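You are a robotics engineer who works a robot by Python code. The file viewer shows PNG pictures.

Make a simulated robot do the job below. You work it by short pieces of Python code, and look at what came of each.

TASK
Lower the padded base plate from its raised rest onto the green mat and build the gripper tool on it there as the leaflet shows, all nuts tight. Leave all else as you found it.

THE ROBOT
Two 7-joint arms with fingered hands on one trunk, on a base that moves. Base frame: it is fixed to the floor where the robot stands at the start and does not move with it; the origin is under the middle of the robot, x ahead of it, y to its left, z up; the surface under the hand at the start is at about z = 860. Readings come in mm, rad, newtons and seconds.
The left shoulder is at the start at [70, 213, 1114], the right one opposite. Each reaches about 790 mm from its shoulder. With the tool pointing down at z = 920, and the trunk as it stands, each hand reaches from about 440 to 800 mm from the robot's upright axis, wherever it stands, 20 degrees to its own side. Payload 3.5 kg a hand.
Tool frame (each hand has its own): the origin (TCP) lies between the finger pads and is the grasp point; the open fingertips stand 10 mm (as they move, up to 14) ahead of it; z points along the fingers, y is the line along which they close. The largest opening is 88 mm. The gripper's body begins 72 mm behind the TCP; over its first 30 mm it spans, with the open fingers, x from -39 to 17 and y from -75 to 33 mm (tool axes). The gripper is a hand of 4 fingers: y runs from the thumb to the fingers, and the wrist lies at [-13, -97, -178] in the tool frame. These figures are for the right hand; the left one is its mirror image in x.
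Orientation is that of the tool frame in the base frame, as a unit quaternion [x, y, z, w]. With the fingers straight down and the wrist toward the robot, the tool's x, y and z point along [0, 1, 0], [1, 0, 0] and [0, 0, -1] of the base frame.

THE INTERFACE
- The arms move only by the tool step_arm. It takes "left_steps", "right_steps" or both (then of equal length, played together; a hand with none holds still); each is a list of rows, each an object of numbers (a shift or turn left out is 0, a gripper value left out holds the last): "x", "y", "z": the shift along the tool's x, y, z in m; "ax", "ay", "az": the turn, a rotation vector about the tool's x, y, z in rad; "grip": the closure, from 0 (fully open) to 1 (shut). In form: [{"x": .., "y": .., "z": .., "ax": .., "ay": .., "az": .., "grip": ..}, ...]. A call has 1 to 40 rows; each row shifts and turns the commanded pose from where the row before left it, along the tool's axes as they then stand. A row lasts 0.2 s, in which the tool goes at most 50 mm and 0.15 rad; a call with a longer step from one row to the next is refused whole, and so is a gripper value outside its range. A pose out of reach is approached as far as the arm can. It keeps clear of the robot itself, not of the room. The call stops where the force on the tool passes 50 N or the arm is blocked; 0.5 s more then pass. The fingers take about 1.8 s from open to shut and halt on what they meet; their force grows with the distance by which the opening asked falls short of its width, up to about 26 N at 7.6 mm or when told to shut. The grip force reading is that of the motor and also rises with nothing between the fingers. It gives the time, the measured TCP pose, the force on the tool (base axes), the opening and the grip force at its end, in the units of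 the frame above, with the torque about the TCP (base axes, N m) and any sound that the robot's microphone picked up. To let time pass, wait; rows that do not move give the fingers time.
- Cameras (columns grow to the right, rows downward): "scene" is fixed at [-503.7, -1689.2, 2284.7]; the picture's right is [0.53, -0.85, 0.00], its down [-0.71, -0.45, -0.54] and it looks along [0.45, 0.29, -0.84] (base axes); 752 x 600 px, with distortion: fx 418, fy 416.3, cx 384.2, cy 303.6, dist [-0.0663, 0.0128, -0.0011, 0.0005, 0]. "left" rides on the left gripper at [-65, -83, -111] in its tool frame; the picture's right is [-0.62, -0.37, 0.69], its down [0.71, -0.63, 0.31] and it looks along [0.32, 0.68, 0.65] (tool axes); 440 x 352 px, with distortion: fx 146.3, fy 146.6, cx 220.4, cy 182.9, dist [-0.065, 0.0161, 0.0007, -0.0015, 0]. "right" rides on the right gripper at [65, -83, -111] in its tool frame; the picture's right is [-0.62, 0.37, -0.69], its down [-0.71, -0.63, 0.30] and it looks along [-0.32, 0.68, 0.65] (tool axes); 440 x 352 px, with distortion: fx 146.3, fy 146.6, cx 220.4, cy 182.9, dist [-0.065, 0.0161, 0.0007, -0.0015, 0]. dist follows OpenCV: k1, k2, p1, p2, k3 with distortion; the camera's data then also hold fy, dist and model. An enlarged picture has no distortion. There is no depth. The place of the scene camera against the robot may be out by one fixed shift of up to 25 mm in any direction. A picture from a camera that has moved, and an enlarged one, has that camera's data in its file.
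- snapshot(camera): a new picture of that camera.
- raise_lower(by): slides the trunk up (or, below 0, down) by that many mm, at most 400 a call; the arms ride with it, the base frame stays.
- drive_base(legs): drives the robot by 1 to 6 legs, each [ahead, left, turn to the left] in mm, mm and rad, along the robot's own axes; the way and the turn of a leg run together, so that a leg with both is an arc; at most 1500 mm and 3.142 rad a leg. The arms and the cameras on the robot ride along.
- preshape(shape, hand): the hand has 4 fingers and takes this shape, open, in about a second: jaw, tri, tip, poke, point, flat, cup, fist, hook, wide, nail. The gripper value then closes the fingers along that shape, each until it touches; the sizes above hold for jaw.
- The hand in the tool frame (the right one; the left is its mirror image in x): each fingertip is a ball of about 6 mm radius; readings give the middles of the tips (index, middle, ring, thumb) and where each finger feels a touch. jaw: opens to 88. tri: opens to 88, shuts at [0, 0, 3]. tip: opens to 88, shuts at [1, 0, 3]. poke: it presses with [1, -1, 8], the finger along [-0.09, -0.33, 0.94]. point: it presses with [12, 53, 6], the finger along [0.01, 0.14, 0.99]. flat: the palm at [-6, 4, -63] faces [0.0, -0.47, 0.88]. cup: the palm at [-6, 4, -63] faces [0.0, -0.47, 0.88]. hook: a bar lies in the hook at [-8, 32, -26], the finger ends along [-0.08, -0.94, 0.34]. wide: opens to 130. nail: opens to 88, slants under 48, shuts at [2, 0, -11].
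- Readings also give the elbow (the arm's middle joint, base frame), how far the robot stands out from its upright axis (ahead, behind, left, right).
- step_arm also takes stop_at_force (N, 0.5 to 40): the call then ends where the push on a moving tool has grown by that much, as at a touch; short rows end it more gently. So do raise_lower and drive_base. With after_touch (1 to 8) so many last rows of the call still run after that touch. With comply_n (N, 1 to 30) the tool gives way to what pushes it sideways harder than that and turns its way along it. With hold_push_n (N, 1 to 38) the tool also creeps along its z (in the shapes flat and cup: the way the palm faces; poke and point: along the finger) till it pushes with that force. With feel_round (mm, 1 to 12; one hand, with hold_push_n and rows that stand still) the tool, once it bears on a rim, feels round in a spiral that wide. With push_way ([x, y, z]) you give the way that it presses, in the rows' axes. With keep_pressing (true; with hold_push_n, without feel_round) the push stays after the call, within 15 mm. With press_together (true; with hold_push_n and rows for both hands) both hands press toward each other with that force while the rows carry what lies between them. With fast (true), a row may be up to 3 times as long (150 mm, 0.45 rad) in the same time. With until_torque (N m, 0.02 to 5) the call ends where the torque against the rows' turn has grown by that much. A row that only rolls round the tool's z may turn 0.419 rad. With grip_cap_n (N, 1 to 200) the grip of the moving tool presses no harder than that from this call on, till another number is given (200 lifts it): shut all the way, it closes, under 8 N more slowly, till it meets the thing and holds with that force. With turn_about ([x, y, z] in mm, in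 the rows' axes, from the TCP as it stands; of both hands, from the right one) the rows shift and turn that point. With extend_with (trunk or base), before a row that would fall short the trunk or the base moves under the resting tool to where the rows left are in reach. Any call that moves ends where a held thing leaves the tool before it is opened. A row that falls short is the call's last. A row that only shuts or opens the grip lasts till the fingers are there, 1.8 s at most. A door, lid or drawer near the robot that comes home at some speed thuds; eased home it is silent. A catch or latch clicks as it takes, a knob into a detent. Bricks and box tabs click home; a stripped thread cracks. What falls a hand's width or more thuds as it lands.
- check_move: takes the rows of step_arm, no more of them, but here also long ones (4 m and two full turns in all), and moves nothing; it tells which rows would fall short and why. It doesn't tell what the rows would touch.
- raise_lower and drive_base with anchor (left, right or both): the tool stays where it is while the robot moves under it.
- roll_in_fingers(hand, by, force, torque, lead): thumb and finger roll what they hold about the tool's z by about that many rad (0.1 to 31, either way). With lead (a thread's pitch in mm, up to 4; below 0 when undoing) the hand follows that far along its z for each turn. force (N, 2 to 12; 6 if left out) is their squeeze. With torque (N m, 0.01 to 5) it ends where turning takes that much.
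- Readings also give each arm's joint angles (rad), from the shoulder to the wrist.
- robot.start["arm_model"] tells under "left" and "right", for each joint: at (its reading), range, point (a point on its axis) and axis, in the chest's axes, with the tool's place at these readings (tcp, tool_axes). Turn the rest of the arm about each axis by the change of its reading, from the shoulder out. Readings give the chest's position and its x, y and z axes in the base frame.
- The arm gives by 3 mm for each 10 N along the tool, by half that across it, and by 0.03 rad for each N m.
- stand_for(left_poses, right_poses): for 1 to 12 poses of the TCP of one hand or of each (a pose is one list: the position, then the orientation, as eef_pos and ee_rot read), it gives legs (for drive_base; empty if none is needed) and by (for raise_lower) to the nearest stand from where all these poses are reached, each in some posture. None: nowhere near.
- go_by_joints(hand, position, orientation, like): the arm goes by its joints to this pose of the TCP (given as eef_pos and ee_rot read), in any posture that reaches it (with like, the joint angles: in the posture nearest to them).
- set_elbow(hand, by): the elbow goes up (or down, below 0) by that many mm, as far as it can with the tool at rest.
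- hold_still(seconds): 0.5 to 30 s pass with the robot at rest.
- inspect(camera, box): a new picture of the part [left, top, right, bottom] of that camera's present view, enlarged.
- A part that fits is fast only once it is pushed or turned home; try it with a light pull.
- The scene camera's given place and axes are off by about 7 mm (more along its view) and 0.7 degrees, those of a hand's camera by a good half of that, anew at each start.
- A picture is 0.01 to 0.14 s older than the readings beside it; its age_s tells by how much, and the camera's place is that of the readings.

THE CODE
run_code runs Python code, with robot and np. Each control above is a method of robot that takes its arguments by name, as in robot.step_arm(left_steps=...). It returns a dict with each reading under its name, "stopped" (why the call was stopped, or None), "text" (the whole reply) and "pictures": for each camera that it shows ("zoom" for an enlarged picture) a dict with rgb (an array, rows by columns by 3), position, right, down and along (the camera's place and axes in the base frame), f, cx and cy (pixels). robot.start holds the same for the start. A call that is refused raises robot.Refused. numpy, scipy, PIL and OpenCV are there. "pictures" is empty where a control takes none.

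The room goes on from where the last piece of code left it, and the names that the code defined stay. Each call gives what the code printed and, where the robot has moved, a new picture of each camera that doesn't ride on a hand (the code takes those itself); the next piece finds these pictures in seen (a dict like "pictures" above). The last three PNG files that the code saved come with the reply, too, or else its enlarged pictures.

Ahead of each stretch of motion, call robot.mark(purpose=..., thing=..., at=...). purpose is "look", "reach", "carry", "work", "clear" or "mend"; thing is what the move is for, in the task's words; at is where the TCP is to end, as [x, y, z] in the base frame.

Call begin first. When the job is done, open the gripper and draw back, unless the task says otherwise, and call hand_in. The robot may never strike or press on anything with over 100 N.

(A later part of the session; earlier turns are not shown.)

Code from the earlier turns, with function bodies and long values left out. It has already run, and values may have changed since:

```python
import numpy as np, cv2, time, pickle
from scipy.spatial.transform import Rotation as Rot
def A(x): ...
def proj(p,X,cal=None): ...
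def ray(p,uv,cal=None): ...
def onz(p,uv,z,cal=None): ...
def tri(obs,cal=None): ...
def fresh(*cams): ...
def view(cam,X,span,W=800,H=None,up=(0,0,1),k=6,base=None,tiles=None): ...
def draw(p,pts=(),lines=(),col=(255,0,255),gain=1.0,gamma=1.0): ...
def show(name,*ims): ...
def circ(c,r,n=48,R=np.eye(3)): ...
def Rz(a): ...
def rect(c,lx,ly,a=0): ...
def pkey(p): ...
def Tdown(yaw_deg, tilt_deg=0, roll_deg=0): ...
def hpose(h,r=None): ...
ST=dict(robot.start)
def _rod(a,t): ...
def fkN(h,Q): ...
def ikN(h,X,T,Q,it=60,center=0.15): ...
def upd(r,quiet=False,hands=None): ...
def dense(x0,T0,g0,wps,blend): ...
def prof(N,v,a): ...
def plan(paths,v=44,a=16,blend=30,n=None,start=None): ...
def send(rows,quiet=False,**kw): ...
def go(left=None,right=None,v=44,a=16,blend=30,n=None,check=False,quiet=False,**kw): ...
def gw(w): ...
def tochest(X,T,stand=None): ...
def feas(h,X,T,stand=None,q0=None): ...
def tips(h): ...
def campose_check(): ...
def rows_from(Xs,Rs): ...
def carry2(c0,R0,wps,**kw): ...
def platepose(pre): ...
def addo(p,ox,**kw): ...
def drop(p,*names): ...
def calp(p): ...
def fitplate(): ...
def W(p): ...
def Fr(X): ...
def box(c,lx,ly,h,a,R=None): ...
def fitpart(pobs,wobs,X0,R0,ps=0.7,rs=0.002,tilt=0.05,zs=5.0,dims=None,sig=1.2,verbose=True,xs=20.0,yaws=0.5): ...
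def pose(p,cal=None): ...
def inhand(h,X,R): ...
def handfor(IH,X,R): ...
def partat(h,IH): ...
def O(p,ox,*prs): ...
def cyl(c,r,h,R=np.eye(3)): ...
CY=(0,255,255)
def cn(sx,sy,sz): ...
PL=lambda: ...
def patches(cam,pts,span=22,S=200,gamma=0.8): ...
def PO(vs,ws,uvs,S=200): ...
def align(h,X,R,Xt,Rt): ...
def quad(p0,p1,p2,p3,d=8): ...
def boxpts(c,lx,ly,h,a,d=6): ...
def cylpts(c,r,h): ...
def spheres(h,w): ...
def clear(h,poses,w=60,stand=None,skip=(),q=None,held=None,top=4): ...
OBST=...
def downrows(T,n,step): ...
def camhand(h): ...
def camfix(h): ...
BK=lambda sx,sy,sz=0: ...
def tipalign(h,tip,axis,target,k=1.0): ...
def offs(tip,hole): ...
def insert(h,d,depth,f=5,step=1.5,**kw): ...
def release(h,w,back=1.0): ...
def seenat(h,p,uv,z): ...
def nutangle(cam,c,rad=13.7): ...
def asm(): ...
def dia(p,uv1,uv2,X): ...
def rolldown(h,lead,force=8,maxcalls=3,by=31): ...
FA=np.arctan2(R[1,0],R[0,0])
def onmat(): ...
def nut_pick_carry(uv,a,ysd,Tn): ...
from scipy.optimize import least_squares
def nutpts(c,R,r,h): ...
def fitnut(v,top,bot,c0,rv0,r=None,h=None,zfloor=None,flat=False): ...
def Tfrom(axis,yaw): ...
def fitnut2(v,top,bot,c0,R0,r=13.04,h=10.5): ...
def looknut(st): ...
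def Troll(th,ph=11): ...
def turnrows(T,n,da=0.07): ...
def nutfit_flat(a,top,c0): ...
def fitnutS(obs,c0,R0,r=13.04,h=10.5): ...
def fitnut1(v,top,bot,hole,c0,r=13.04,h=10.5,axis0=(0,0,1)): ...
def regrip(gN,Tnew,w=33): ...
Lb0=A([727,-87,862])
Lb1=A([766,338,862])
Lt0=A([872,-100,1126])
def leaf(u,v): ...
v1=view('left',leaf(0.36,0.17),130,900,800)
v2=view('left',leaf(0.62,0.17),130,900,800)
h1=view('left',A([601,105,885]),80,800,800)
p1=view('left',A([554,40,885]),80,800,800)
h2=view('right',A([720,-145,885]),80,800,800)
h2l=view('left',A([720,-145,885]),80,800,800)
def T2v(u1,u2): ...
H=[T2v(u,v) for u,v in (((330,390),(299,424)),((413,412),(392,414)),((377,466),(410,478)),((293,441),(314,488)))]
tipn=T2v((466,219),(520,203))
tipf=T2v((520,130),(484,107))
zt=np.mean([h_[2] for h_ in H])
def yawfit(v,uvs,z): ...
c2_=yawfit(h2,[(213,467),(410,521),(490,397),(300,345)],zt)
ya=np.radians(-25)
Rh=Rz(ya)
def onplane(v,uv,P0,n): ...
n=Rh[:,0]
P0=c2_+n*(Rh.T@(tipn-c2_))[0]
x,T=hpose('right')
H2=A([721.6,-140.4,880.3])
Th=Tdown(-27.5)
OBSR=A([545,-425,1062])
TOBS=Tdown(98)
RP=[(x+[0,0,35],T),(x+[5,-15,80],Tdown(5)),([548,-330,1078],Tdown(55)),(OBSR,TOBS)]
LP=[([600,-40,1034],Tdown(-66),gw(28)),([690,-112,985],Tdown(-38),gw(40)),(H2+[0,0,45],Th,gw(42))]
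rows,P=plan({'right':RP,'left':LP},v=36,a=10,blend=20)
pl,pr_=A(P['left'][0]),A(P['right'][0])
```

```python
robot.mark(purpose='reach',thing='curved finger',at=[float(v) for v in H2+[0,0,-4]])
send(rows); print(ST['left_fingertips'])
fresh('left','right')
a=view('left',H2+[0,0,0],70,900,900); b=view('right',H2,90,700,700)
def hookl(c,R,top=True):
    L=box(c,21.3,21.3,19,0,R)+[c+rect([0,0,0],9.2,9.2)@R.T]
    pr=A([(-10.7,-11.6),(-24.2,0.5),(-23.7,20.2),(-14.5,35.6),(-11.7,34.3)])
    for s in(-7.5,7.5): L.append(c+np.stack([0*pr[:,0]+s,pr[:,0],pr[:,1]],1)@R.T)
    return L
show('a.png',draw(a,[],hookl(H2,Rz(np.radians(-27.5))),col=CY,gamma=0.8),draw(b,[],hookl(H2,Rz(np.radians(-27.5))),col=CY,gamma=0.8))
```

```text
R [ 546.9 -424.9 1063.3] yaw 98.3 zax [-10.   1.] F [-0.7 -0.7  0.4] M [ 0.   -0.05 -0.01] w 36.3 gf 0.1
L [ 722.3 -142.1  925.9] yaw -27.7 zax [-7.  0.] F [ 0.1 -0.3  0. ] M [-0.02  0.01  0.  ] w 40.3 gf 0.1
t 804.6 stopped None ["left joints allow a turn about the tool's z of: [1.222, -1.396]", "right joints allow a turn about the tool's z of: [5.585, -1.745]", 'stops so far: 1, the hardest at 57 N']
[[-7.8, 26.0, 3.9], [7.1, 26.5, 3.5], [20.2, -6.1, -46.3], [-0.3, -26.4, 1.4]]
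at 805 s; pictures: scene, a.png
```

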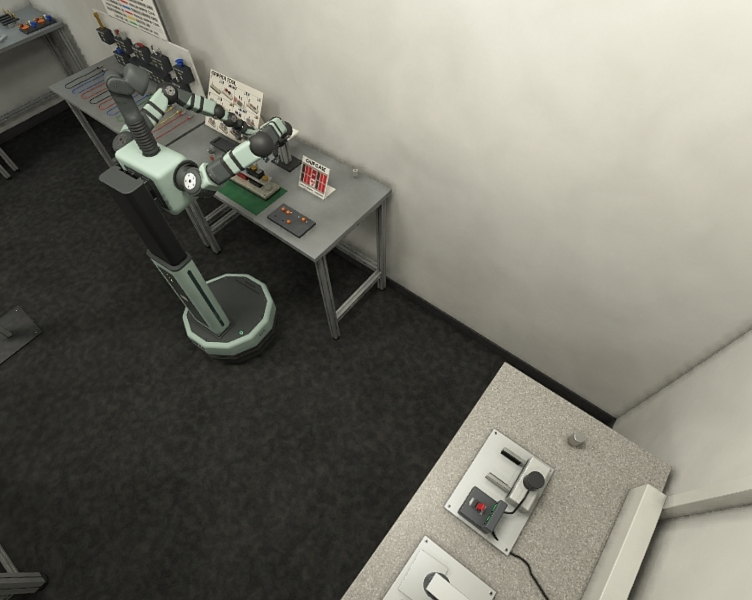

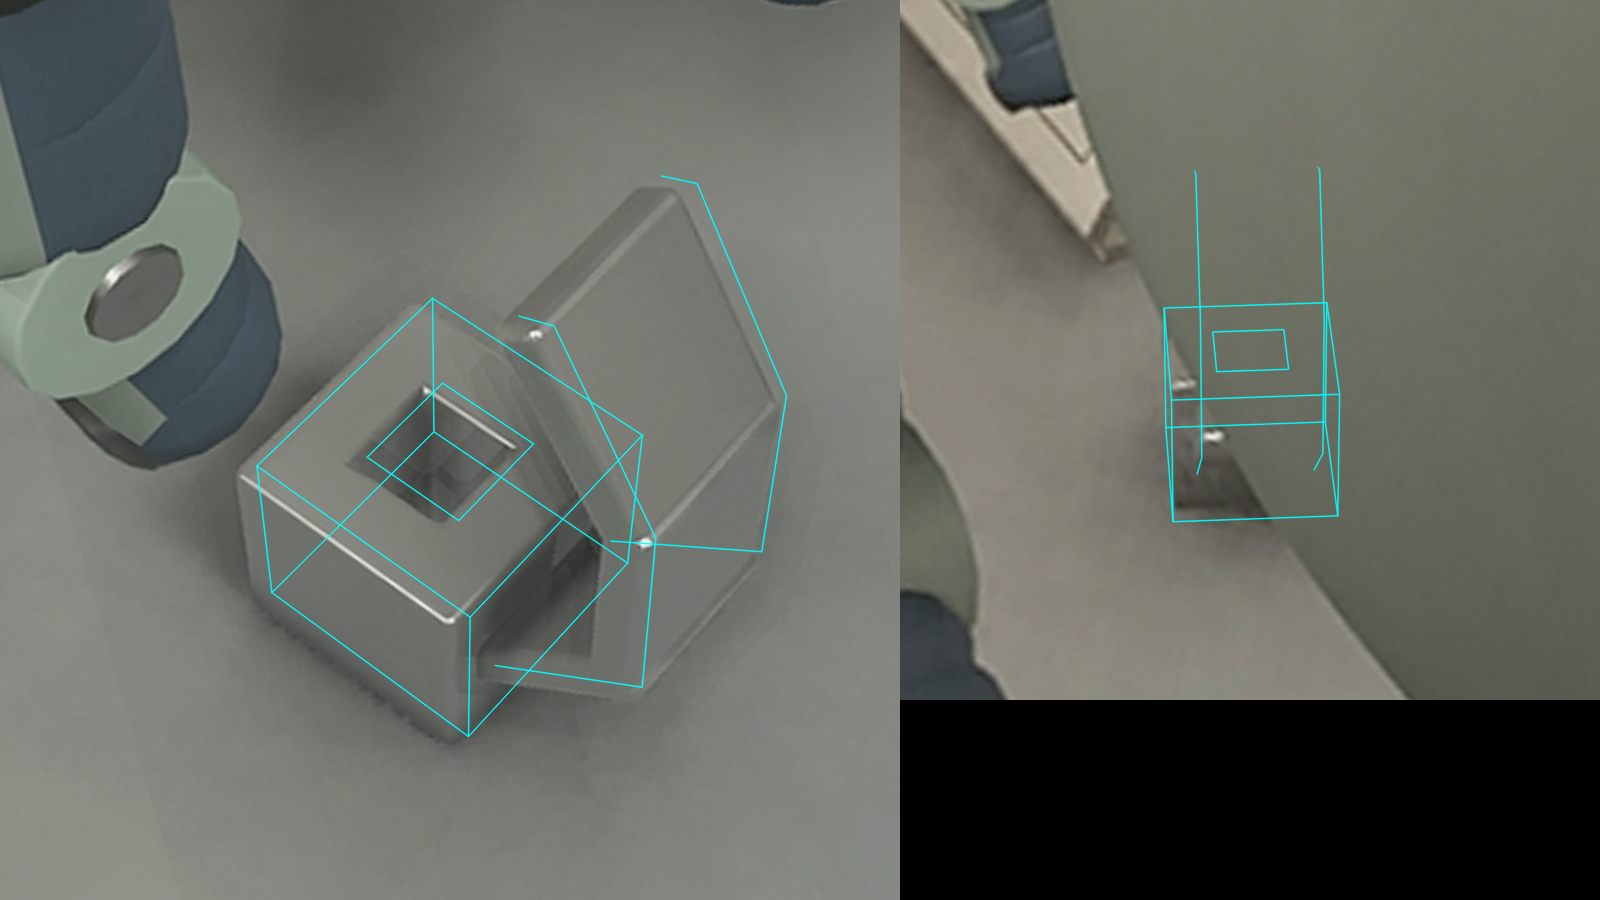

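```python
cH=seenat('left',a,(433,458),880.3)
g=cH-Th@A([0,-0.8,-4.5])
rows,_=plan({'left':[(g+[0,0,16],Th,gw(38)),(g,Th,gw(33))]},v=10,a=5,blend=4); rows['left']+=[{'grip':1.0},{}]
send(rows,grip_cap_n=12); print(ST['left_fingertips'])
assert ST['stopped'] is None and 12<ST['left_grip_width']<25
x,T=hpose('left')
postI=W([0,26.7,122]); robot.mark(purpose='carry',thing='curved finger',at=[float(v) for v in W([0,26.7,109])])
rows,_=plan({'left':[(x+[-4,3,40],T)]},v=16,a=5,blend=4); send(rows); print(ST['left_fingertips'])
fresh('left'); x,T=hpose('left'); ch=camhand('left'); cc=ch+T@A([0,-0.8,-4.5]); a=view('left',cc,70,900,900)
RH=Rz(np.radians(-27.5))
show('a.png',draw(a,[],hookl(cc,RH),col=CY,gamma=0.8))
```

```text
seen [ 721.73 -140.19  881.02] camfix [ 0.66 -1.03  1.44]
L [ 722.6 -139.7  876.3] yaw -27.5 zax [ 5. -1.] F [0.  0.1 0.3] M [-0.01 -0.01  0.  ] w 15.1 gf 11.5
t 807.5 stopped None ['left_mean force: [-0.04, -0.04, 0.06]', 'left_touch: [[-7.4, 9.9, 4.2], [8.0, 10.0, 3.5], -, [0.3, -12.2, 2.9]]', 'right_mean force: [-0.25, -0.23, 0.36]', "left joints allow a turn about the tool's z of: [1.047, -1.222]", 'stops so far: 1, the hardest at 57 N']
[[-6.4, 12.3, 2.5], [8.4, 13.5, 2.3], [20.7, -5.9, -49.9], [0.0, -14.9, 2.9]]
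L [ 718.  -135.5  916.3] yaw -27.5 zax [ 5. -1.] F [-0.7 -0.6 -1. ] M [-0.02  0.   -0.01] w 14.8 gf 11.9
t 809.0 stopped None ['left_touch: [[-8.0, 9.7, 4.0], [8.4, 9.6, 3.4], -, [-0.2, -11.7, 3.1]]', "left joints allow a turn about the tool's z of: [1.222, -1.396]", 'stops so far: 1, the hardest at 57 N']
[[-7.9, 13.6, 3.2], [8.4, 13.5, 2.3], [21.2, -4.2, -54.3], [0.0, -14.9, 2.9]]
at 809 s; pictures: scene, a.png
```

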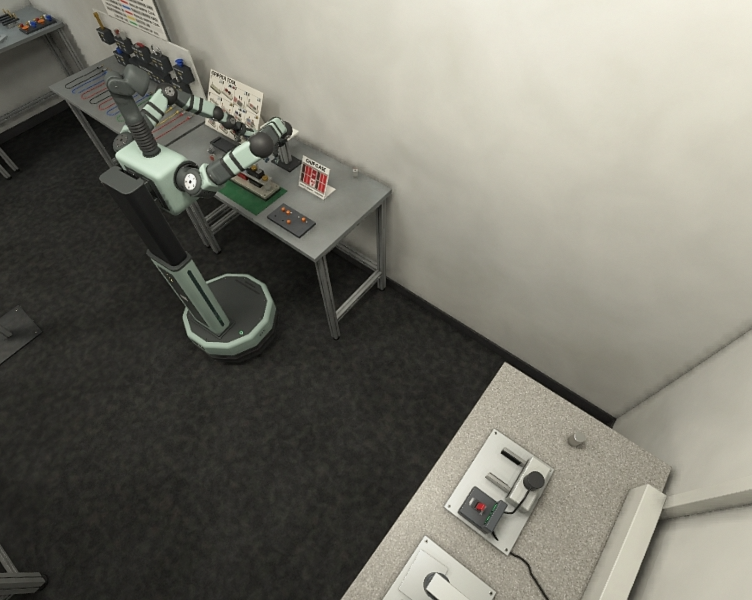

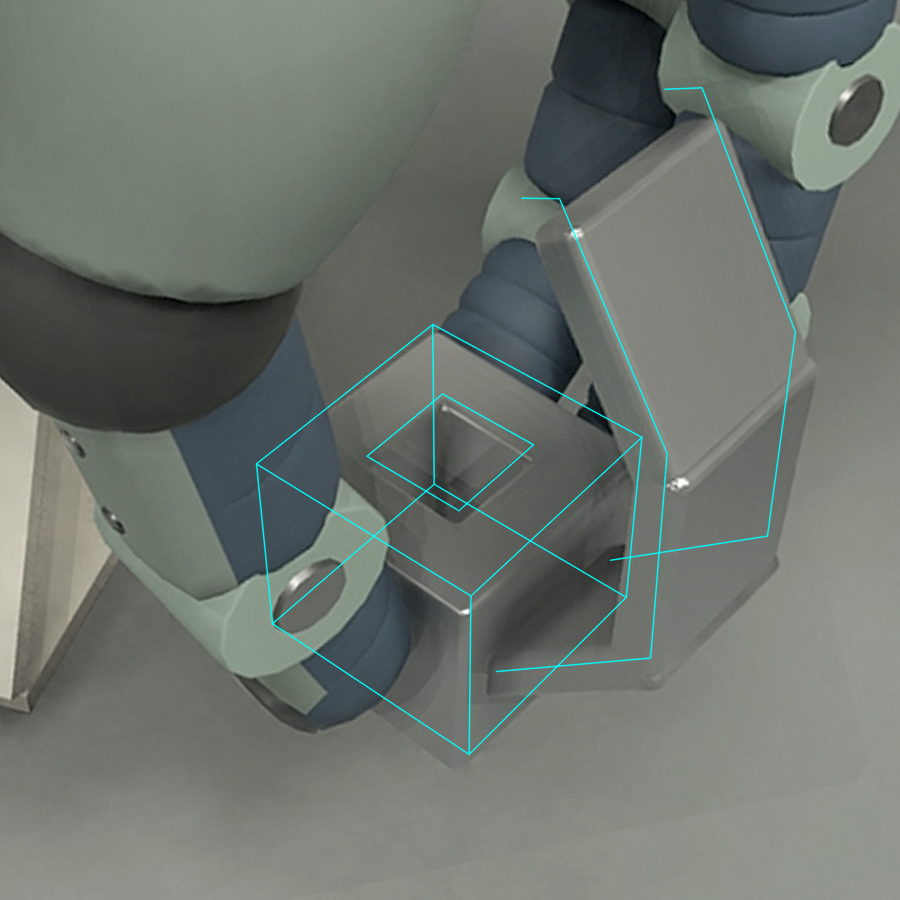

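```python
def fitmodel(obs,c0,R0,wpos=0.3):
    def unp(q): return q[:3],Rot.from_rotvec(q[3:6]).as_matrix()@R0
    def res(q):
        c_,R=unp(q); o=[]
        for v,prs in obs:
            Pm=A([p_[0] for p_ in prs]); U=A([p_[1] for p_ in prs]); o+=list((proj(v,c_+Pm@R.T)-U).ravel())
        return o+list((q[:3]-c0)*wpos*10)
    s_=least_squares(res,[*c0,0,0,0]); c_,R=unp(s_.x); print('rms %.1f'%np.sqrt(2*s_.cost/len(s_.fun)),'shift',c_-c0,'rot',np.degrees(s_.x[3:6])); return c_,R
hb=10.65; hh=4.6
cc2,RH2=fitmodel([(a,[((hb,hb,0),(436,333)),((-hb,-hb,0),(467,614)),((-hb,-hb,-19),(457,770)),((hh,hh,0),(444,405)),((hh,-hh,0),(533,459)),((-hh,-hh,0),(456,524)),
  ((-7.5,-14.5,35.6),(577,233)),((7.5,-14.5,35.6),(718,120)),((-7.5,-24.5,20.2),(682,485)),((7.5,-24.5,20.2),(816,370)),((-7.5,-24.8,0),(658,688)),((7.5,-24.8,0),(779,566))])],cc,RH)
IHc=T.T@(cc2-ch); IHR=T.T@RH2; print(IHc,IHR)
def handat(Xp,Rp): Tt=Rp@IHR.T; return Xp-Tt@IHc,Tt
tg,Tt=handat(postI+[0,0,19+4],Rz(FA))
LP=[([690,-135,990],),([610,-175,1065],Tt),(tg+[8,4,28],Tt),(tg+[0,0,12],Tt),(tg,Tt)]
rows,P=plan({'left':LP},v=32,a=7,blend=18); clear('left',P['left'],24,skip=('hook2',),held=boxpts([0,0,0],22,22,19) if False else cylpts([0,0,15],15,19)); print(len(rows['left']),tg)
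print(robot.check_move(left_steps=rows['left'])['text'])
```

```text
rms 2.7 shift [-0.88 -0.27 -0.55] rot [ 1.85 -0.74 -0.49]
[-0.64 -1.46 -3.95] [[-0.01  1.   -0.03]
 [ 1.    0.01  0.01]
 [ 0.01 -0.03 -1.  ]]
left rows 15 joint margin 0.37 [('blue', (4, 'held', 15)), ('shelf', (20, 'knuckle', 6)), ('leaflet', (28, 'finger', 0)), ('blackb', (34, 'held', 15))]
15 [ 534.26 -225.49 1032.84]
every row is in reach
left fingertips at the last pose, as now bent (base frame): [[547.0, -237.0, 1028.0], [549.0, -221.0, 1029.0], [531.0, -205.0, 1086.0], [519.0, -227.0, 1029.0]]
at 809 s; pictures: scene
```

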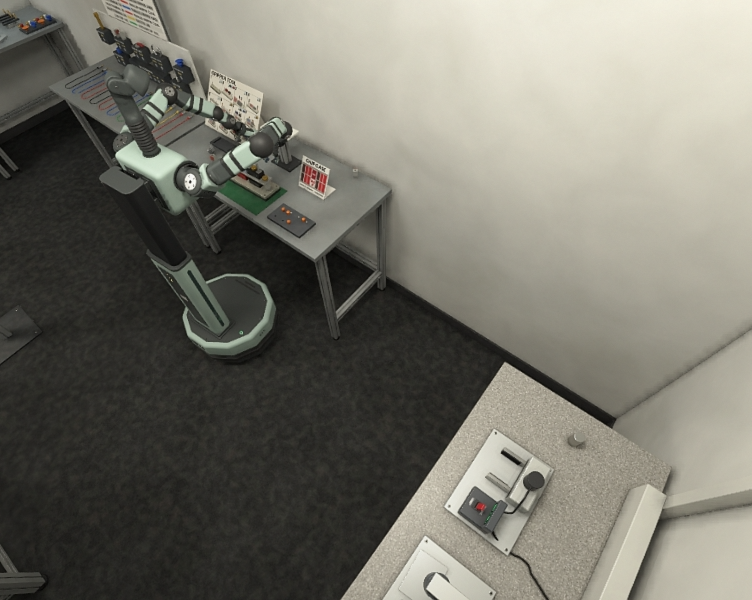

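```python
LP=[([685,-118,985],),([610,-165,1065],Tt),(tg+[8,4,28],Tt),(tg+[0,0,12],Tt),(tg,Tt)]
rows,P=plan({'left':LP},v=32,a=7,blend=18); clear('left',P['left'],24,skip=('hook2',),held=cylpts([0,0,15],15,19))
send(rows); print(ST['left_fingertips']); OBST.pop('hook2',None)
def postl(y,ztop):
    p=W([0,y,ztop]); R=Rz(FA); return box(p-[0,0,8],8,8,ztop-8-94.6,0,R)+[circ(p,3.1),circ(p-[0,0,8],3.1)]+[W([0,y,94.6])+rect([0,0,0],22,22)@R.T]
def lookpart(h,y,ztop,L,span=80,dz=8,ov=True):
    fresh('left','right'); o='right' if h=='left' else 'left'; X=W([0,y,ztop+dz])
    a=view(h,X,span,850,900); b=view(o,X,span,850,900); LL=(postl(y,ztop)+L()) if ov else []
    show('a.png',draw(a,[],LL,col=CY,gamma=0.7),draw(b,[],LL,col=CY,gamma=0.7)); return a,b
def heldL(h='left',f=None):
    x,T=hpose(h); return (f or hookl)(camhand(h)+T@IHc,T@IHR)
a,b=lookpart('left',26.7,122,heldL)
```

```text
left rows 15 joint margin 0.37 [('blue', (4, 'held', 15)), ('leaflet', (28, 'finger', 0)), ('shelf', (34, 'knuckle', 6)), ('blackb', (34, 'held', 15))]
L [ 534.7 -228.9 1032.8] yaw -3.2 zax [  8. -29.] F [ 0.1  0.5 -1.5] M [-0.01  0.02 -0.01] w 14.8 gf 11.6
t 812.3 stopped None ['left_touch: [[-8.0, 10.2, 3.9], [7.8, 10.5, 3.9], -, [0.5, -12.5, 2.8]]', "left joints allow a turn about the tool's z of: [3.316, -0.524]", 'stops so far: 1, the hardest at 57 N']
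[[-7.9, 13.6, 3.2], [8.4, 13.5, 2.3], [21.2, -4.2, -54.3], [0.0, -14.9, 2.9]]
at 812 s; pictures: scene, a.png
```

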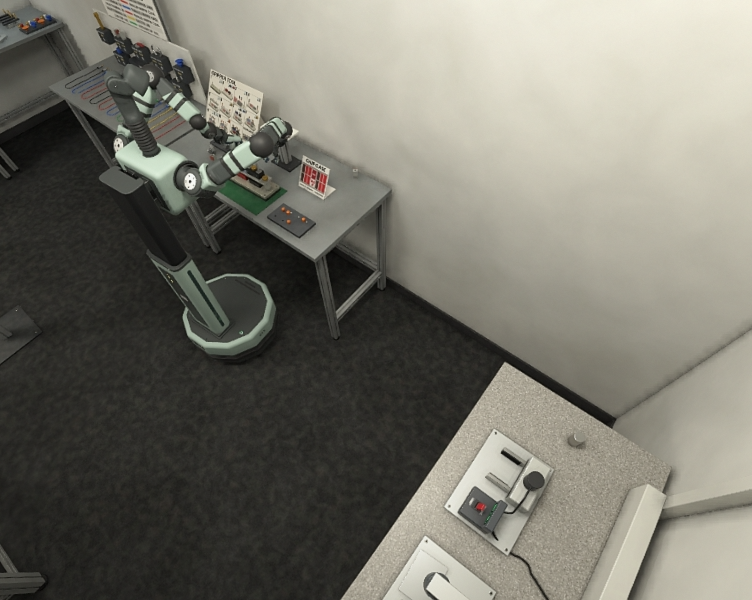

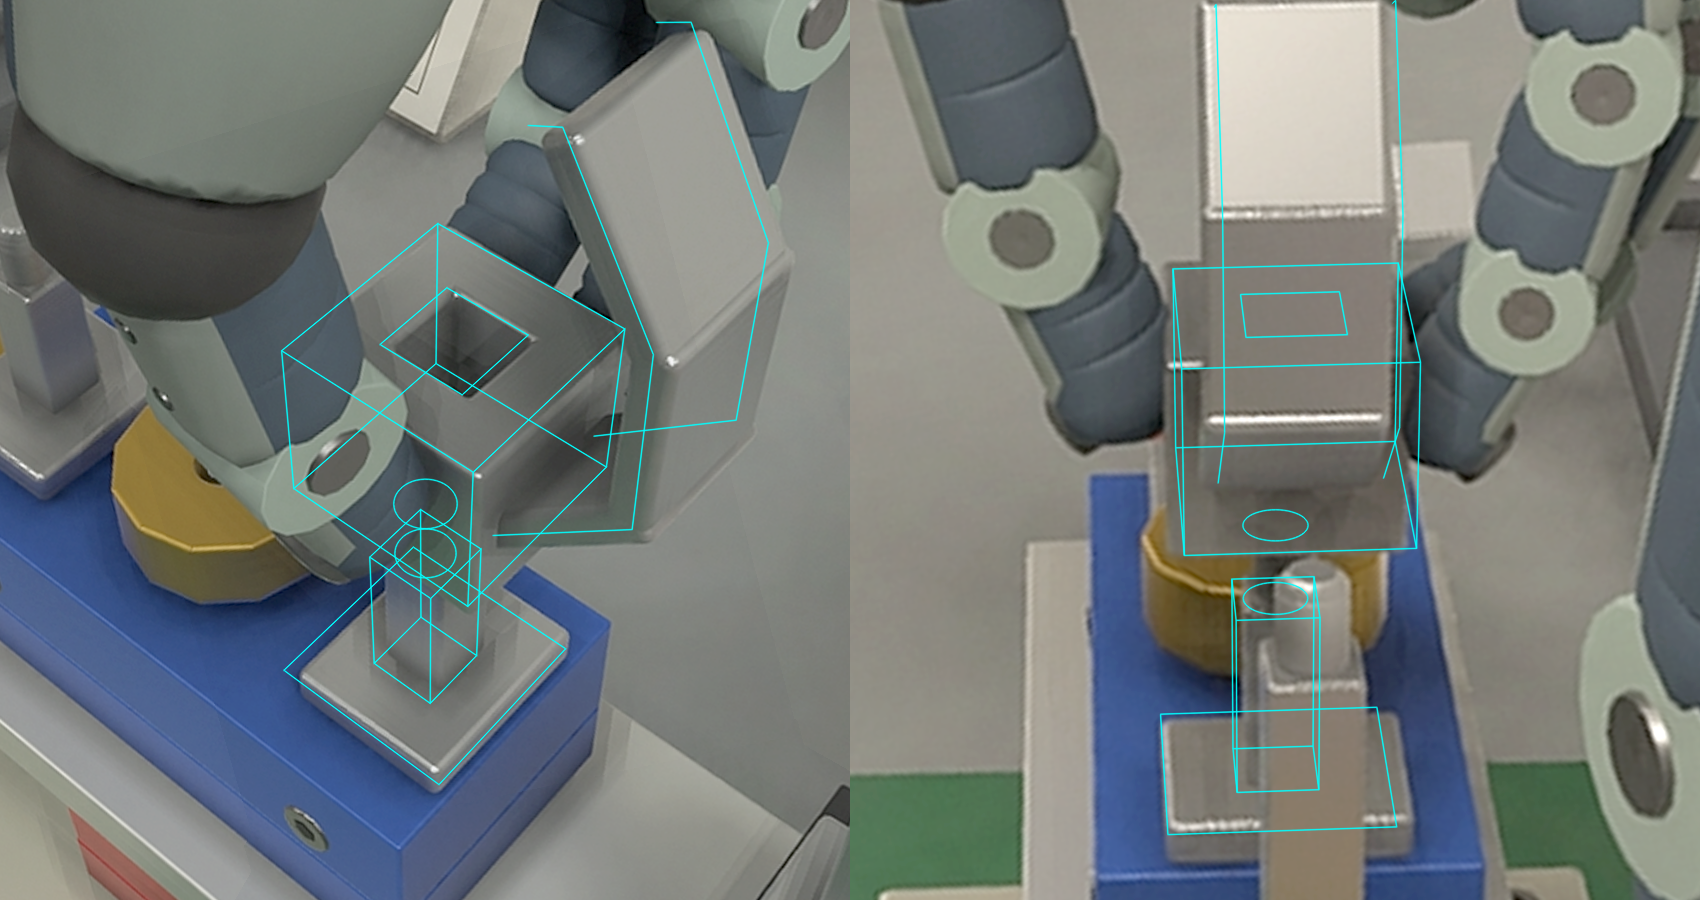

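```python
x,T=hpose('left'); ch=camhand('left')
cH,RHn=fitmodel([(a,[((hb,hb,0),(440,225)),((-hb,-hb,0),(478,477)),((hh,hh,0),(456,293)),((hh,-hh,0),(538,340)),((-hh,-hh,0),(469,400)),
  ((-7.5,-14.5,35.6),(579,141)),((7.5,-14.5,35.6),(712,34)),((-7.5,-24.5,20.2),(674,361)),((7.5,-24.5,20.2),(793,256)),((-7.5,-24.8,0),(650,541)),((7.5,-24.8,0),(756,436))]),
  (b,[((-hb,-hb,0),(316,365)),((-hb,-hb,-19),(322,552)),((hb,-hb,-19),(552,549)),((-hb,hb,0),(316,264)),((-7.5,-24.5,20.2),(353,216)),((7.5,-24.5,20.2),(540,212)),((-7.5,-24.8,0),(355,421)),((7.5,-24.8,0),(535,418))])],ch+T@IHc,T@IHR,wpos=0.02)
sb=10.8
cS,RS=fitmodel([(a,[((-sb,sb,0),(299,677)),((-sb,-sb,0),(437,773)),((sb,-sb,0),(570,637))]),(b,[((-sb,-sb,0),(319,829)),((sb,-sb,0),(562,821)),((-sb,sb,0),(315,716)),((sb,sb,0),(548,713))])],W([0,26.7,94.6]),Rz(FA),wpos=0.02)
print('hook bottom',Fr(cH-RHn[:,2]*19),'axis',RHn[:,2],'yaw',np.degrees(np.arctan2(RHn[1,0],RHn[0,0])),'slide',Fr(cS),np.degrees(np.arctan2(RS[1,0],RS[0,0])),camfix('left'),camfix('right'))
```

```text
rms 4.7 shift [-1.35 -1.83  1.66] rot [ 0.27 -0.2  -0.5 ]
rms 5.9 shift [ 0.94 -0.36  0.12] rot [-3.87 -0.91 -1.12]
hook bottom [  0.35  22.97 127.7 ] axis [-0.   -0.01  1.  ] yaw -4.166850761516088 slide [ 0.96 26.4  94.72] -4.8114409281241475 [-0.95 -1.33 -0.08] [0.63 0.14 0.7 ]
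at 812 s; pictures: none, as the robot has not moved
```

```python
d=Rz(FA)@A([0.3,3.2,0])
insert('left',d,37,f=4,step=2.5)
a,b=lookpart('left',26.7,122,heldL,dz=-6,ov=False)
```

```text
L [ 535.2 -225.1 1001.7] yaw -3.2 zax [  8. -29.] F [0.7 0.3 0.7] M [-0.02  0.    0.05] w 14.1 gf 12.0
t 816.1 stopped stopped in row 16 (left hand): the force on the tool changed by as much as was asked; the commanded pose now lies on the row's line, as far along as the tool got ['left_touch: [[-6.7, 10.0, 4.1], [7.3, 10.0, 3.9], -, [0.0, -12.4, 3.2]]', "left joints allow a turn about the tool's z of: [3.316, -0.524]", 'stops so far: 1, the hardest at 57 N', "stopped in row 16 (left hand): the force on the tool changed by as much as was asked; the commanded pose now lies on the row's line, as far along as the tool got"]
sank [-0.5 -3.8 31.1]
at 816 s; pictures: scene, a.png
```

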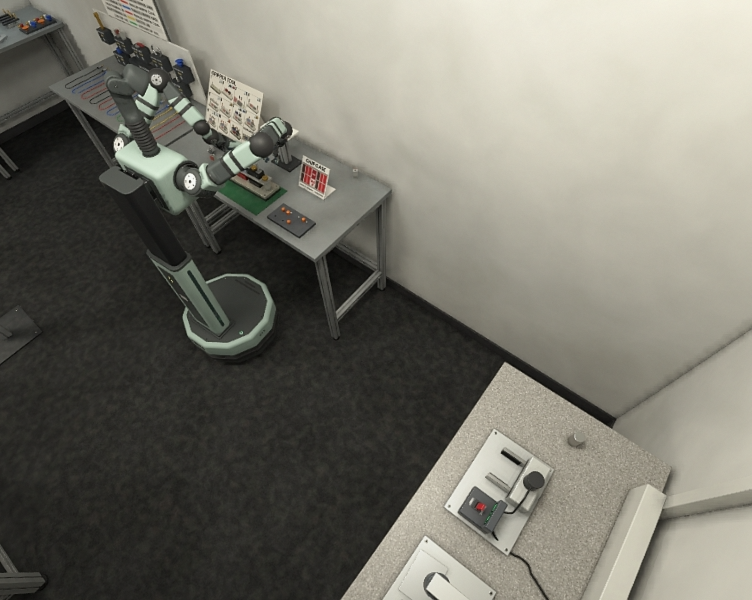

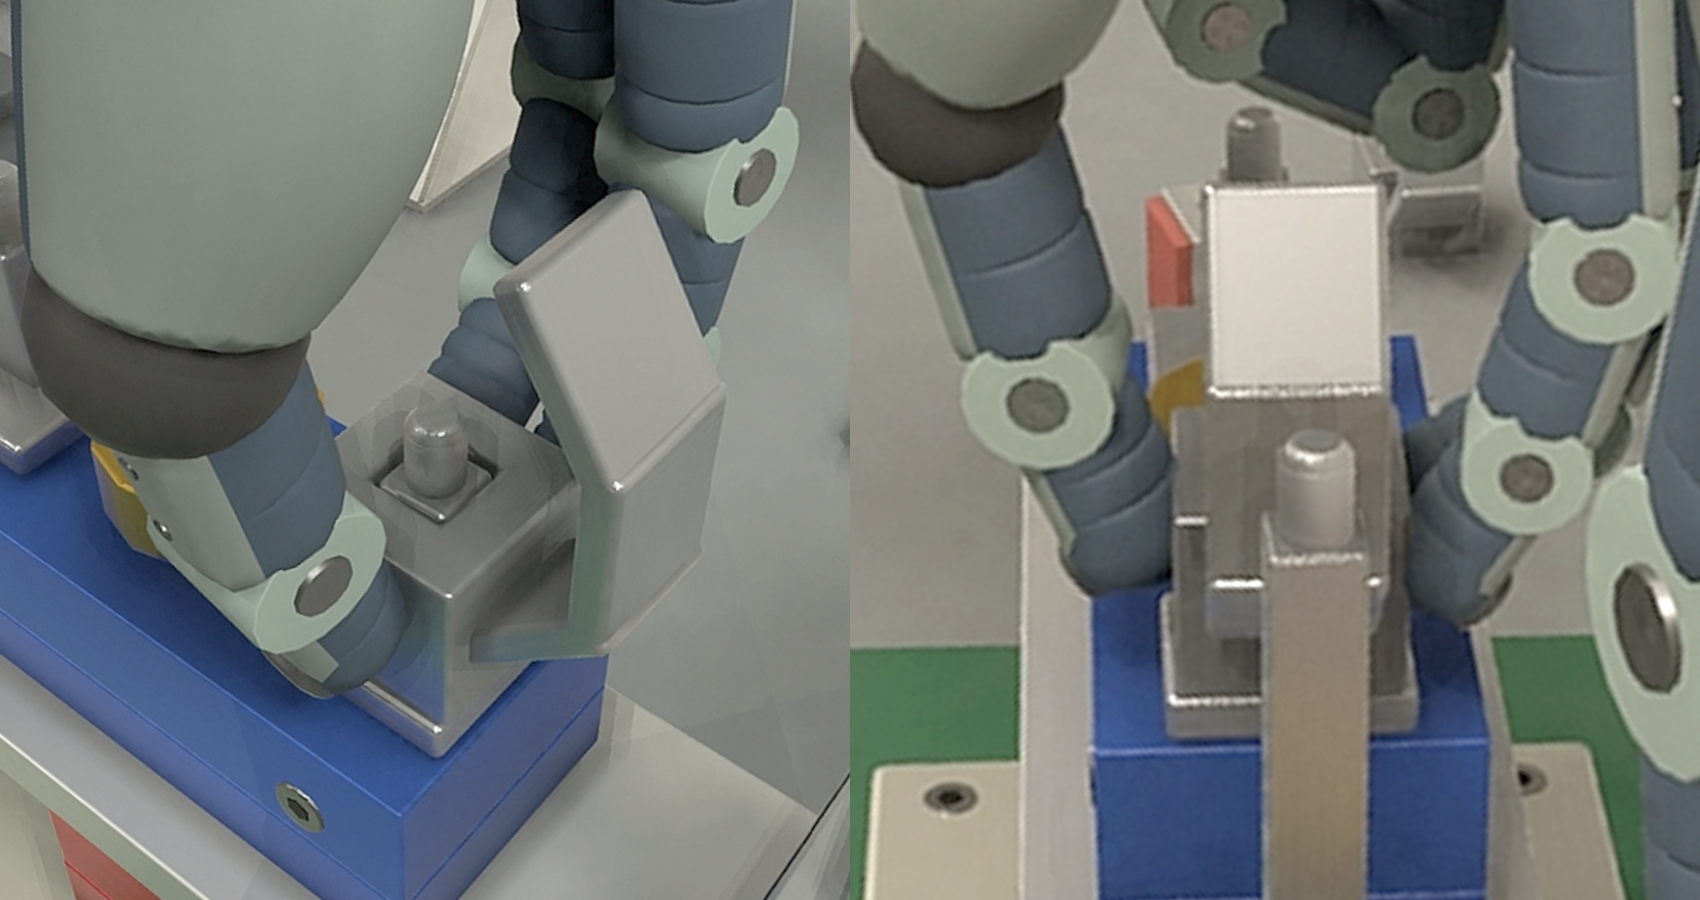

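```python
robot.mark(purpose='clear',thing='curved finger',at=[float(v) for v in hpose('left')[0]+[0,0,45]])
release('left',36,back=0.5)
def hookpts(c,R):
    pr=A([(-10.7,-11.6),(-17,-6),(-24.5,0.5),(-24.5,10),(-24.5,20.2),(-19,28),(-14.5,35.6),(-11.7,34.3)])
    P_=[A([s,p_[0],p_[1]]) for s in(-7.5,0,7.5) for p_ in pr]+[A([sx*10.65,sy*10.65,z_]) for sx in(-1,0,1) for sy in(-1,0,1) for z_ in(0,-10,-19)]
    return c+A(P_)@R.T
OBST['hookI']=hookpts(W([0.5,26.7,113.7]),Rz(FA))
x,T=hpose('left'); H1=A([600.8,112.7,880.5]); Th=Tdown(2.2)
robot.mark(purpose='reach',thing='curved finger',at=[float(v) for v in H1+[0,0,-4]])
LP=[(x+[0,3,35],T),(x+[5,45,55],Tdown(-3)),([575,10,1020],Th,gw(40)),(H1+[0,-6,75],Th,gw(42)),(H1+[0,0,45],Th,gw(42))]
rows,P=plan({'left':LP},v=42,a=11,blend=20); clear('left',P['left'],38,skip=('hook1',)); print(len(rows['left']))
send(rows)
fresh('left'); a=view('left',H1,70,900,900); RH=Rz(np.radians(2.2))
show('a.png',draw(a,[],hookl(H1,RH),col=CY,gamma=0.8))
```

```text
released left 36.5 None [-0.4, 0.7, -1.0]
left rows 14 joint margin 0.24 [('hookI', (6, 'thumb', 1)), ('blue', (11, 'thumb', 0)), ('blackb', (37, 'finger', 0)), ('top', (41, 'finger', 0))]
14
L [602.4 113.  925.3] yaw 2.1 zax [0. 0.] F [-0.3  0.  -0.5] M [0.04 0.04 0.01] w 41.1 gf 0.0
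t 821.6 stopped None ["left joints allow a turn about the tool's z of: [3.84, -4.363]", 'stops so far: 1, the hardest at 57 N']
at 822 s; pictures: scene, a.png
```

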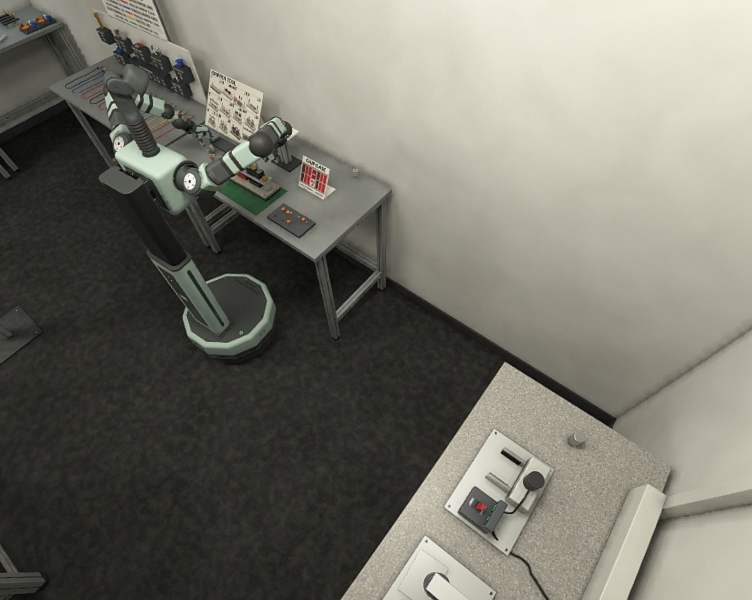

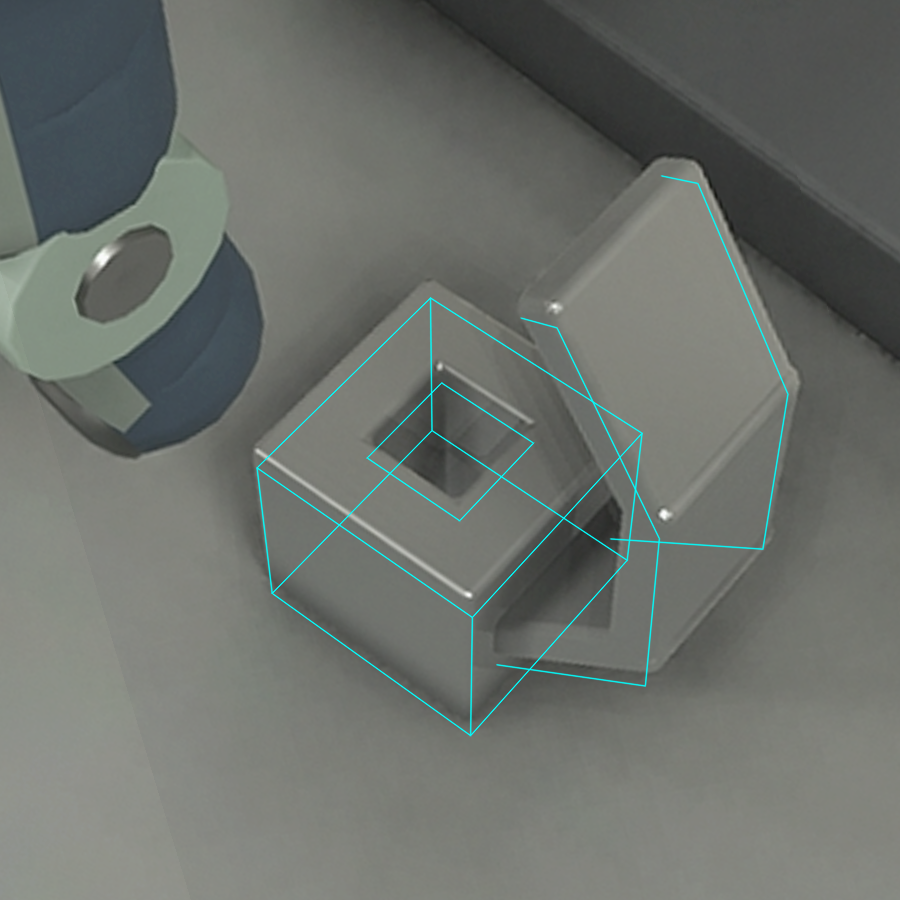

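```python
cH=seenat('left',a,(448,433),880.5); g=cH-Th@A([0,-0.8,-4.5])
postO=W([0,88.7,122]); fa=np.degrees(FA)
Tt=Tdown(fa-180); tg=postO+[0,0,19+4]-Tt@A([-0.3,-1.4,-4.2])
def carry1(g,tg,Tt): return [(g+[0,0,40],Th),([590,70,990],Tdown(-45)),([570,0,1045],Tdown(-100)),([550,-90,1070],Tdown(-150)),(tg+[2,8,30],Tt),(tg+[0,0,12],Tt),(tg,Tt)]
rows,P=plan({'left':[(g,Th)]+carry1(g,tg,Tt)},v=36,a=8,blend=18); print(len(rows['left']))
clear('left',P['left'],24,skip=('hook1',),held=cylpts([0,0,15],15,19))
print(robot.check_move(left_steps=rows['left'])['text'][:1200]); print(feas('left',tg,Tt)); print(ST['left_joint angles'])
```

```text
seen [602.5  112.47 880.55] camfix [ 0.57 -1.43  0.1 ]
38
left rows 38 joint margin 0.23 [('blue', (4, 'held', 38)), ('hookI', (32, 'finger', 38)), ('pad1', (47, 'held', 7)), ('sL', (52, 'held', 38))]
every row is in reach
left fingertips at the last pose, as now bent (base frame): [[508.0, -155.0, 1029.0], [508.0, -170.0, 1029.0], [539.0, -186.0, 1079.0], [562.0, -166.0, 1029.0]]
err 0 margin 0.18 q [ 2.11 -0.22  0.58  1.18  1.17 -1.49  2.54] elbow [ 428.  -93. 1347.]
[2.278, 0.929, 0.269, 1.948, 0.347, 0.34, -0.771]
at 822 s; pictures: scene
```

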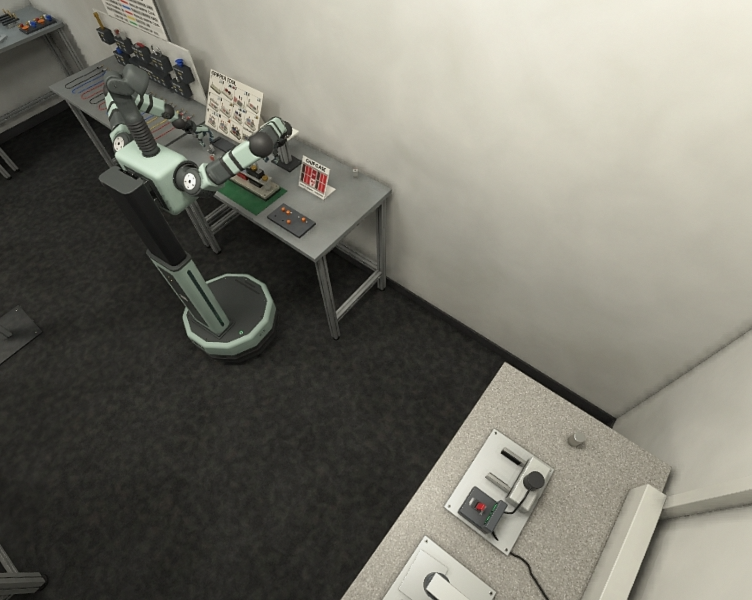

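```python
rows,_=plan({'left':[(g+[0,0,16],Th,gw(38)),(g,Th,gw(33))]},v=10,a=5,blend=4); rows['left']+=[{'grip':1.0},{}]
send(rows,grip_cap_n=13); print(ST['left_fingertips'])
assert ST['stopped'] is None and 12<ST['left_grip_width']<25
x,T=hpose('left'); OBST.pop('hook1',None)
Tt=Rz(np.pi+FA)@IHR.T; tg=postO+[0,0,19+4]-Tt@IHc
robot.mark(purpose='carry',thing='curved finger',at=[float(v) for v in W([0,88.7,109])])
rows,P=plan({'left':carry1(x,tg,Tt)},v=36,a=7,blend=18); print(len(rows['left']))
send(rows); print(ST['left_fingertips'])
a,b=lookpart('left',88.7,122,heldL)
```

```text
L [601.5 111.6 874.8] yaw 2.1 zax [0. 0.] F [ 0.8  0.2 -0.6] M [ 0.01 -0.04  0.01] w 17.4 gf 13.2
t 825.1 stopped None ['left_mean force: [-0.31, -0.08, -0.09]', 'left_touch: [[-7.3, 11.4, 3.3], [8.4, 10.9, 3.4], -, [-0.6, -10.7, 2.3]]', 'right_mean force: [0.02, -0.19, -0.09]', "left joints allow a turn about the tool's z of: [3.84, -2.269]", 'stops so far: 1, the hardest at 57 N']
[[-7.2, 14.4, 3.4], [9.1, 13.7, 2.7], [21.4, -5.1, -51.9], [-0.4, -14.7, 1.6]]
37
L [ 537.  -164.3 1034.6] yaw 177.3 zax [-8. 28.] F [ 0.4 -0.9 -1. ] M [ 0.01 -0.04  0.02] w 17.5 gf 12.3
t 833.5 stopped None ['left_touch: [[-7.1, 10.9, 3.1], [6.7, 10.7, 2.9], -, [0.2, -11.1, 2.1]]', "left joints allow a turn about the tool's z of: [0.175, -4.014]", 'stops so far: 1, the hardest at 57 N']
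[[-6.0, 13.7, 2.7], [9.1, 13.7, 2.7], [21.3, -2.8, -54.8], [-0.4, -14.7, 1.6]]
at 834 s; pictures: scene, a.png
```

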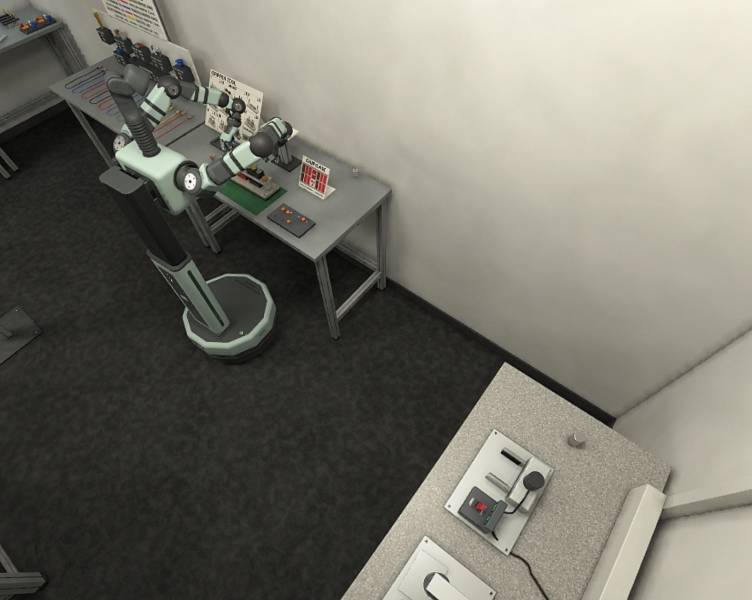

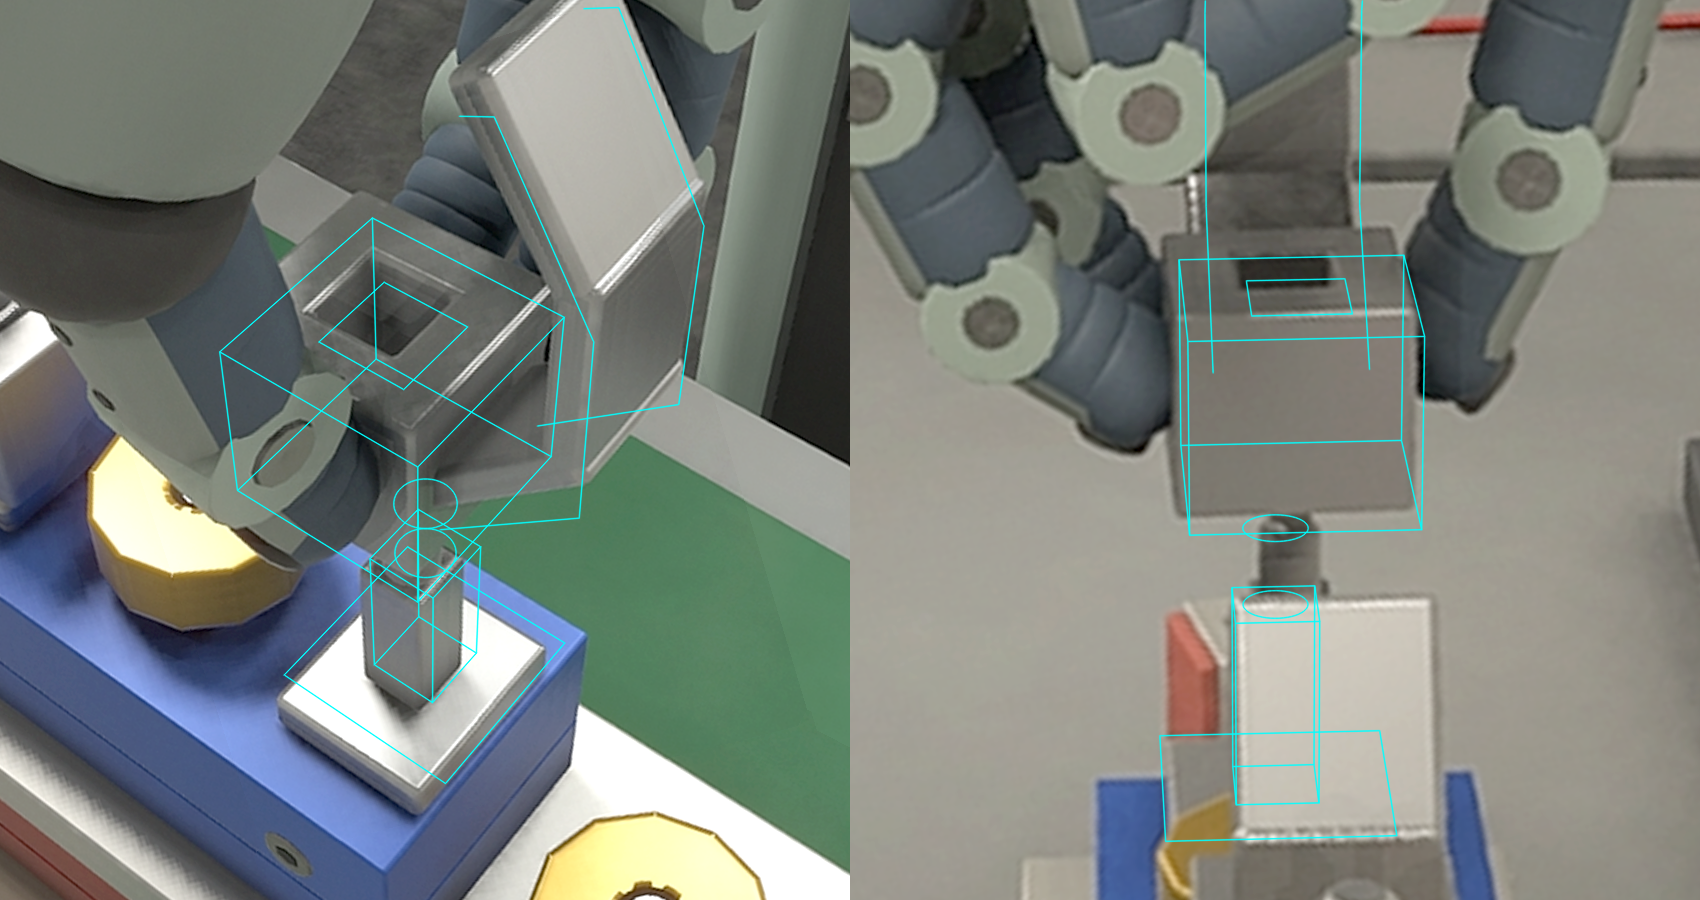

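```python
x,T=hpose('left'); ch=camhand('left')
cH,RHn=fitmodel([(a,[((hb,hb,0),(358,190)),((-hb,-hb,0),(410,432)),((hb,-hb,0),(553,287)),((hh,hh,0),(373,250)),((hh,-hh,0),(459,295)),((-hh,-hh,0),(393,358)),((-hh,hh,0),(303,315)),
  ((-7.5,-14.5,35.6),(490,74)),((-7.5,-24.5,20.2),(600,293)),((7.5,-24.5,20.2),(704,184)),((-7.5,-24.8,0),(590,478)),((7.5,-24.8,0),(684,362))]),
  (b,[((hb,hb,0),(325,319)),((-hb,hb,0),(564,313)),((hb,-hb,0),(314,235)),((-hb,-hb,0),(543,228)),((hb,hb,-19),(326,517)),((-hb,hb,-19),(563,511))])],ch+T@IHc,T@IHR,wpos=0.02)
cS,RS=fitmodel([(a,[((sb,sb,0),(420,790)),((sb,-sb,0),(279,695)),((-sb,sb,0),(548,651)),((4,4,19),(420,602)),((4,-4,19),(362,563)),((-4,4,19),(463,553))]),(b,[((0,0,27.4),(440,524))])],W([0,88.7,94.6]),Rz(FA),wpos=0.02)
print('hook bottom',Fr(cH-RHn[:,2]*19),'axis',RHn[:,2],'yaw',np.degrees(np.arctan2(RHn[1,0],RHn[0,0])),'slide',Fr(cS),'tip',Fr(cS+RS[:,2]*27.4),np.degrees(np.arctan2(RS[1,0],RS[0,0])),camfix('left'),camfix('right'))
```

```text
rms 4.2 shift [-0.96 -1.37  2.52] rot [0.51 0.53 1.79]
rms 4.5 shift [ 2.6  -0.01  0.7 ] rot [ 1.94 -2.87  0.19]
hook bottom [  0.99  85.42 129.65] axis [ 0.01 -0.    1.  ] yaw 178.53345250528156 slide [ 2.6  88.86 95.3 ] tip [  1.29  87.85 122.65] -3.5877221970614266 [-0.18  2.25  0.63] [ 1.05 -0.89  0.62]
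at 834 s; pictures: none, as the robot has not moved
```

```python
def insert2(h,d,dyaw,depth,f=4,step=2.5,tilt=None):
    x,T=hpose(h); dd=T.T@A([d[0],d[1],0])/1000; rv=A([0,0,np.radians(dyaw)])+(0 if tilt is None else A(tilt)); v=T.T@rv
    T1=Rot.from_rotvec(rv).as_matrix()@T
    rows=[dict(x=float(dd[0]),y=float(dd[1]),z=float(dd[2]),ax=float(v[0]),ay=float(v[1]),az=float(v[2])),{}]+downrows(T1,int(np.ceil(depth/step)),step)
    r=send({h:rows},stop_at_force=f); print('sank',(x-hpose(h)[0]).round(1)); return r
insert2('left',Rz(FA)@A([0.5,2.8,0]),-2.2,39)
a,b=lookpart('left',88.7,122,heldL,dz=-6,ov=False)
```

```text
L [ 536.8 -160.5  999.9] yaw 174.6 zax [-11.  30.] F [ 1.7 -0.8 -0.1] M [ 0.02 -0.01  0.02] w 17.5 gf 12.7
t 837.7 stopped stopped in row 18 (left hand): the force on the tool changed by as much as was asked; the commanded pose now lies on the row's line, as far along as the tool got ['left_touch: [[-6.9, 10.1, 3.5], [8.3, 10.4, 3.3], -, [0.9, -12.0, 1.6]]', "left joints allow a turn about the tool's z of: [0.175, -3.84]", 'stops so far: 1, the hardest at 57 N', "stopped in row 18 (left hand): the force on the tool changed by as much as was asked; the commanded pose now lies on the row's line, as far along as the tool got"]
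sank [ 0.2 -3.8 34.7]
at 838 s; pictures: scene, a.png
```

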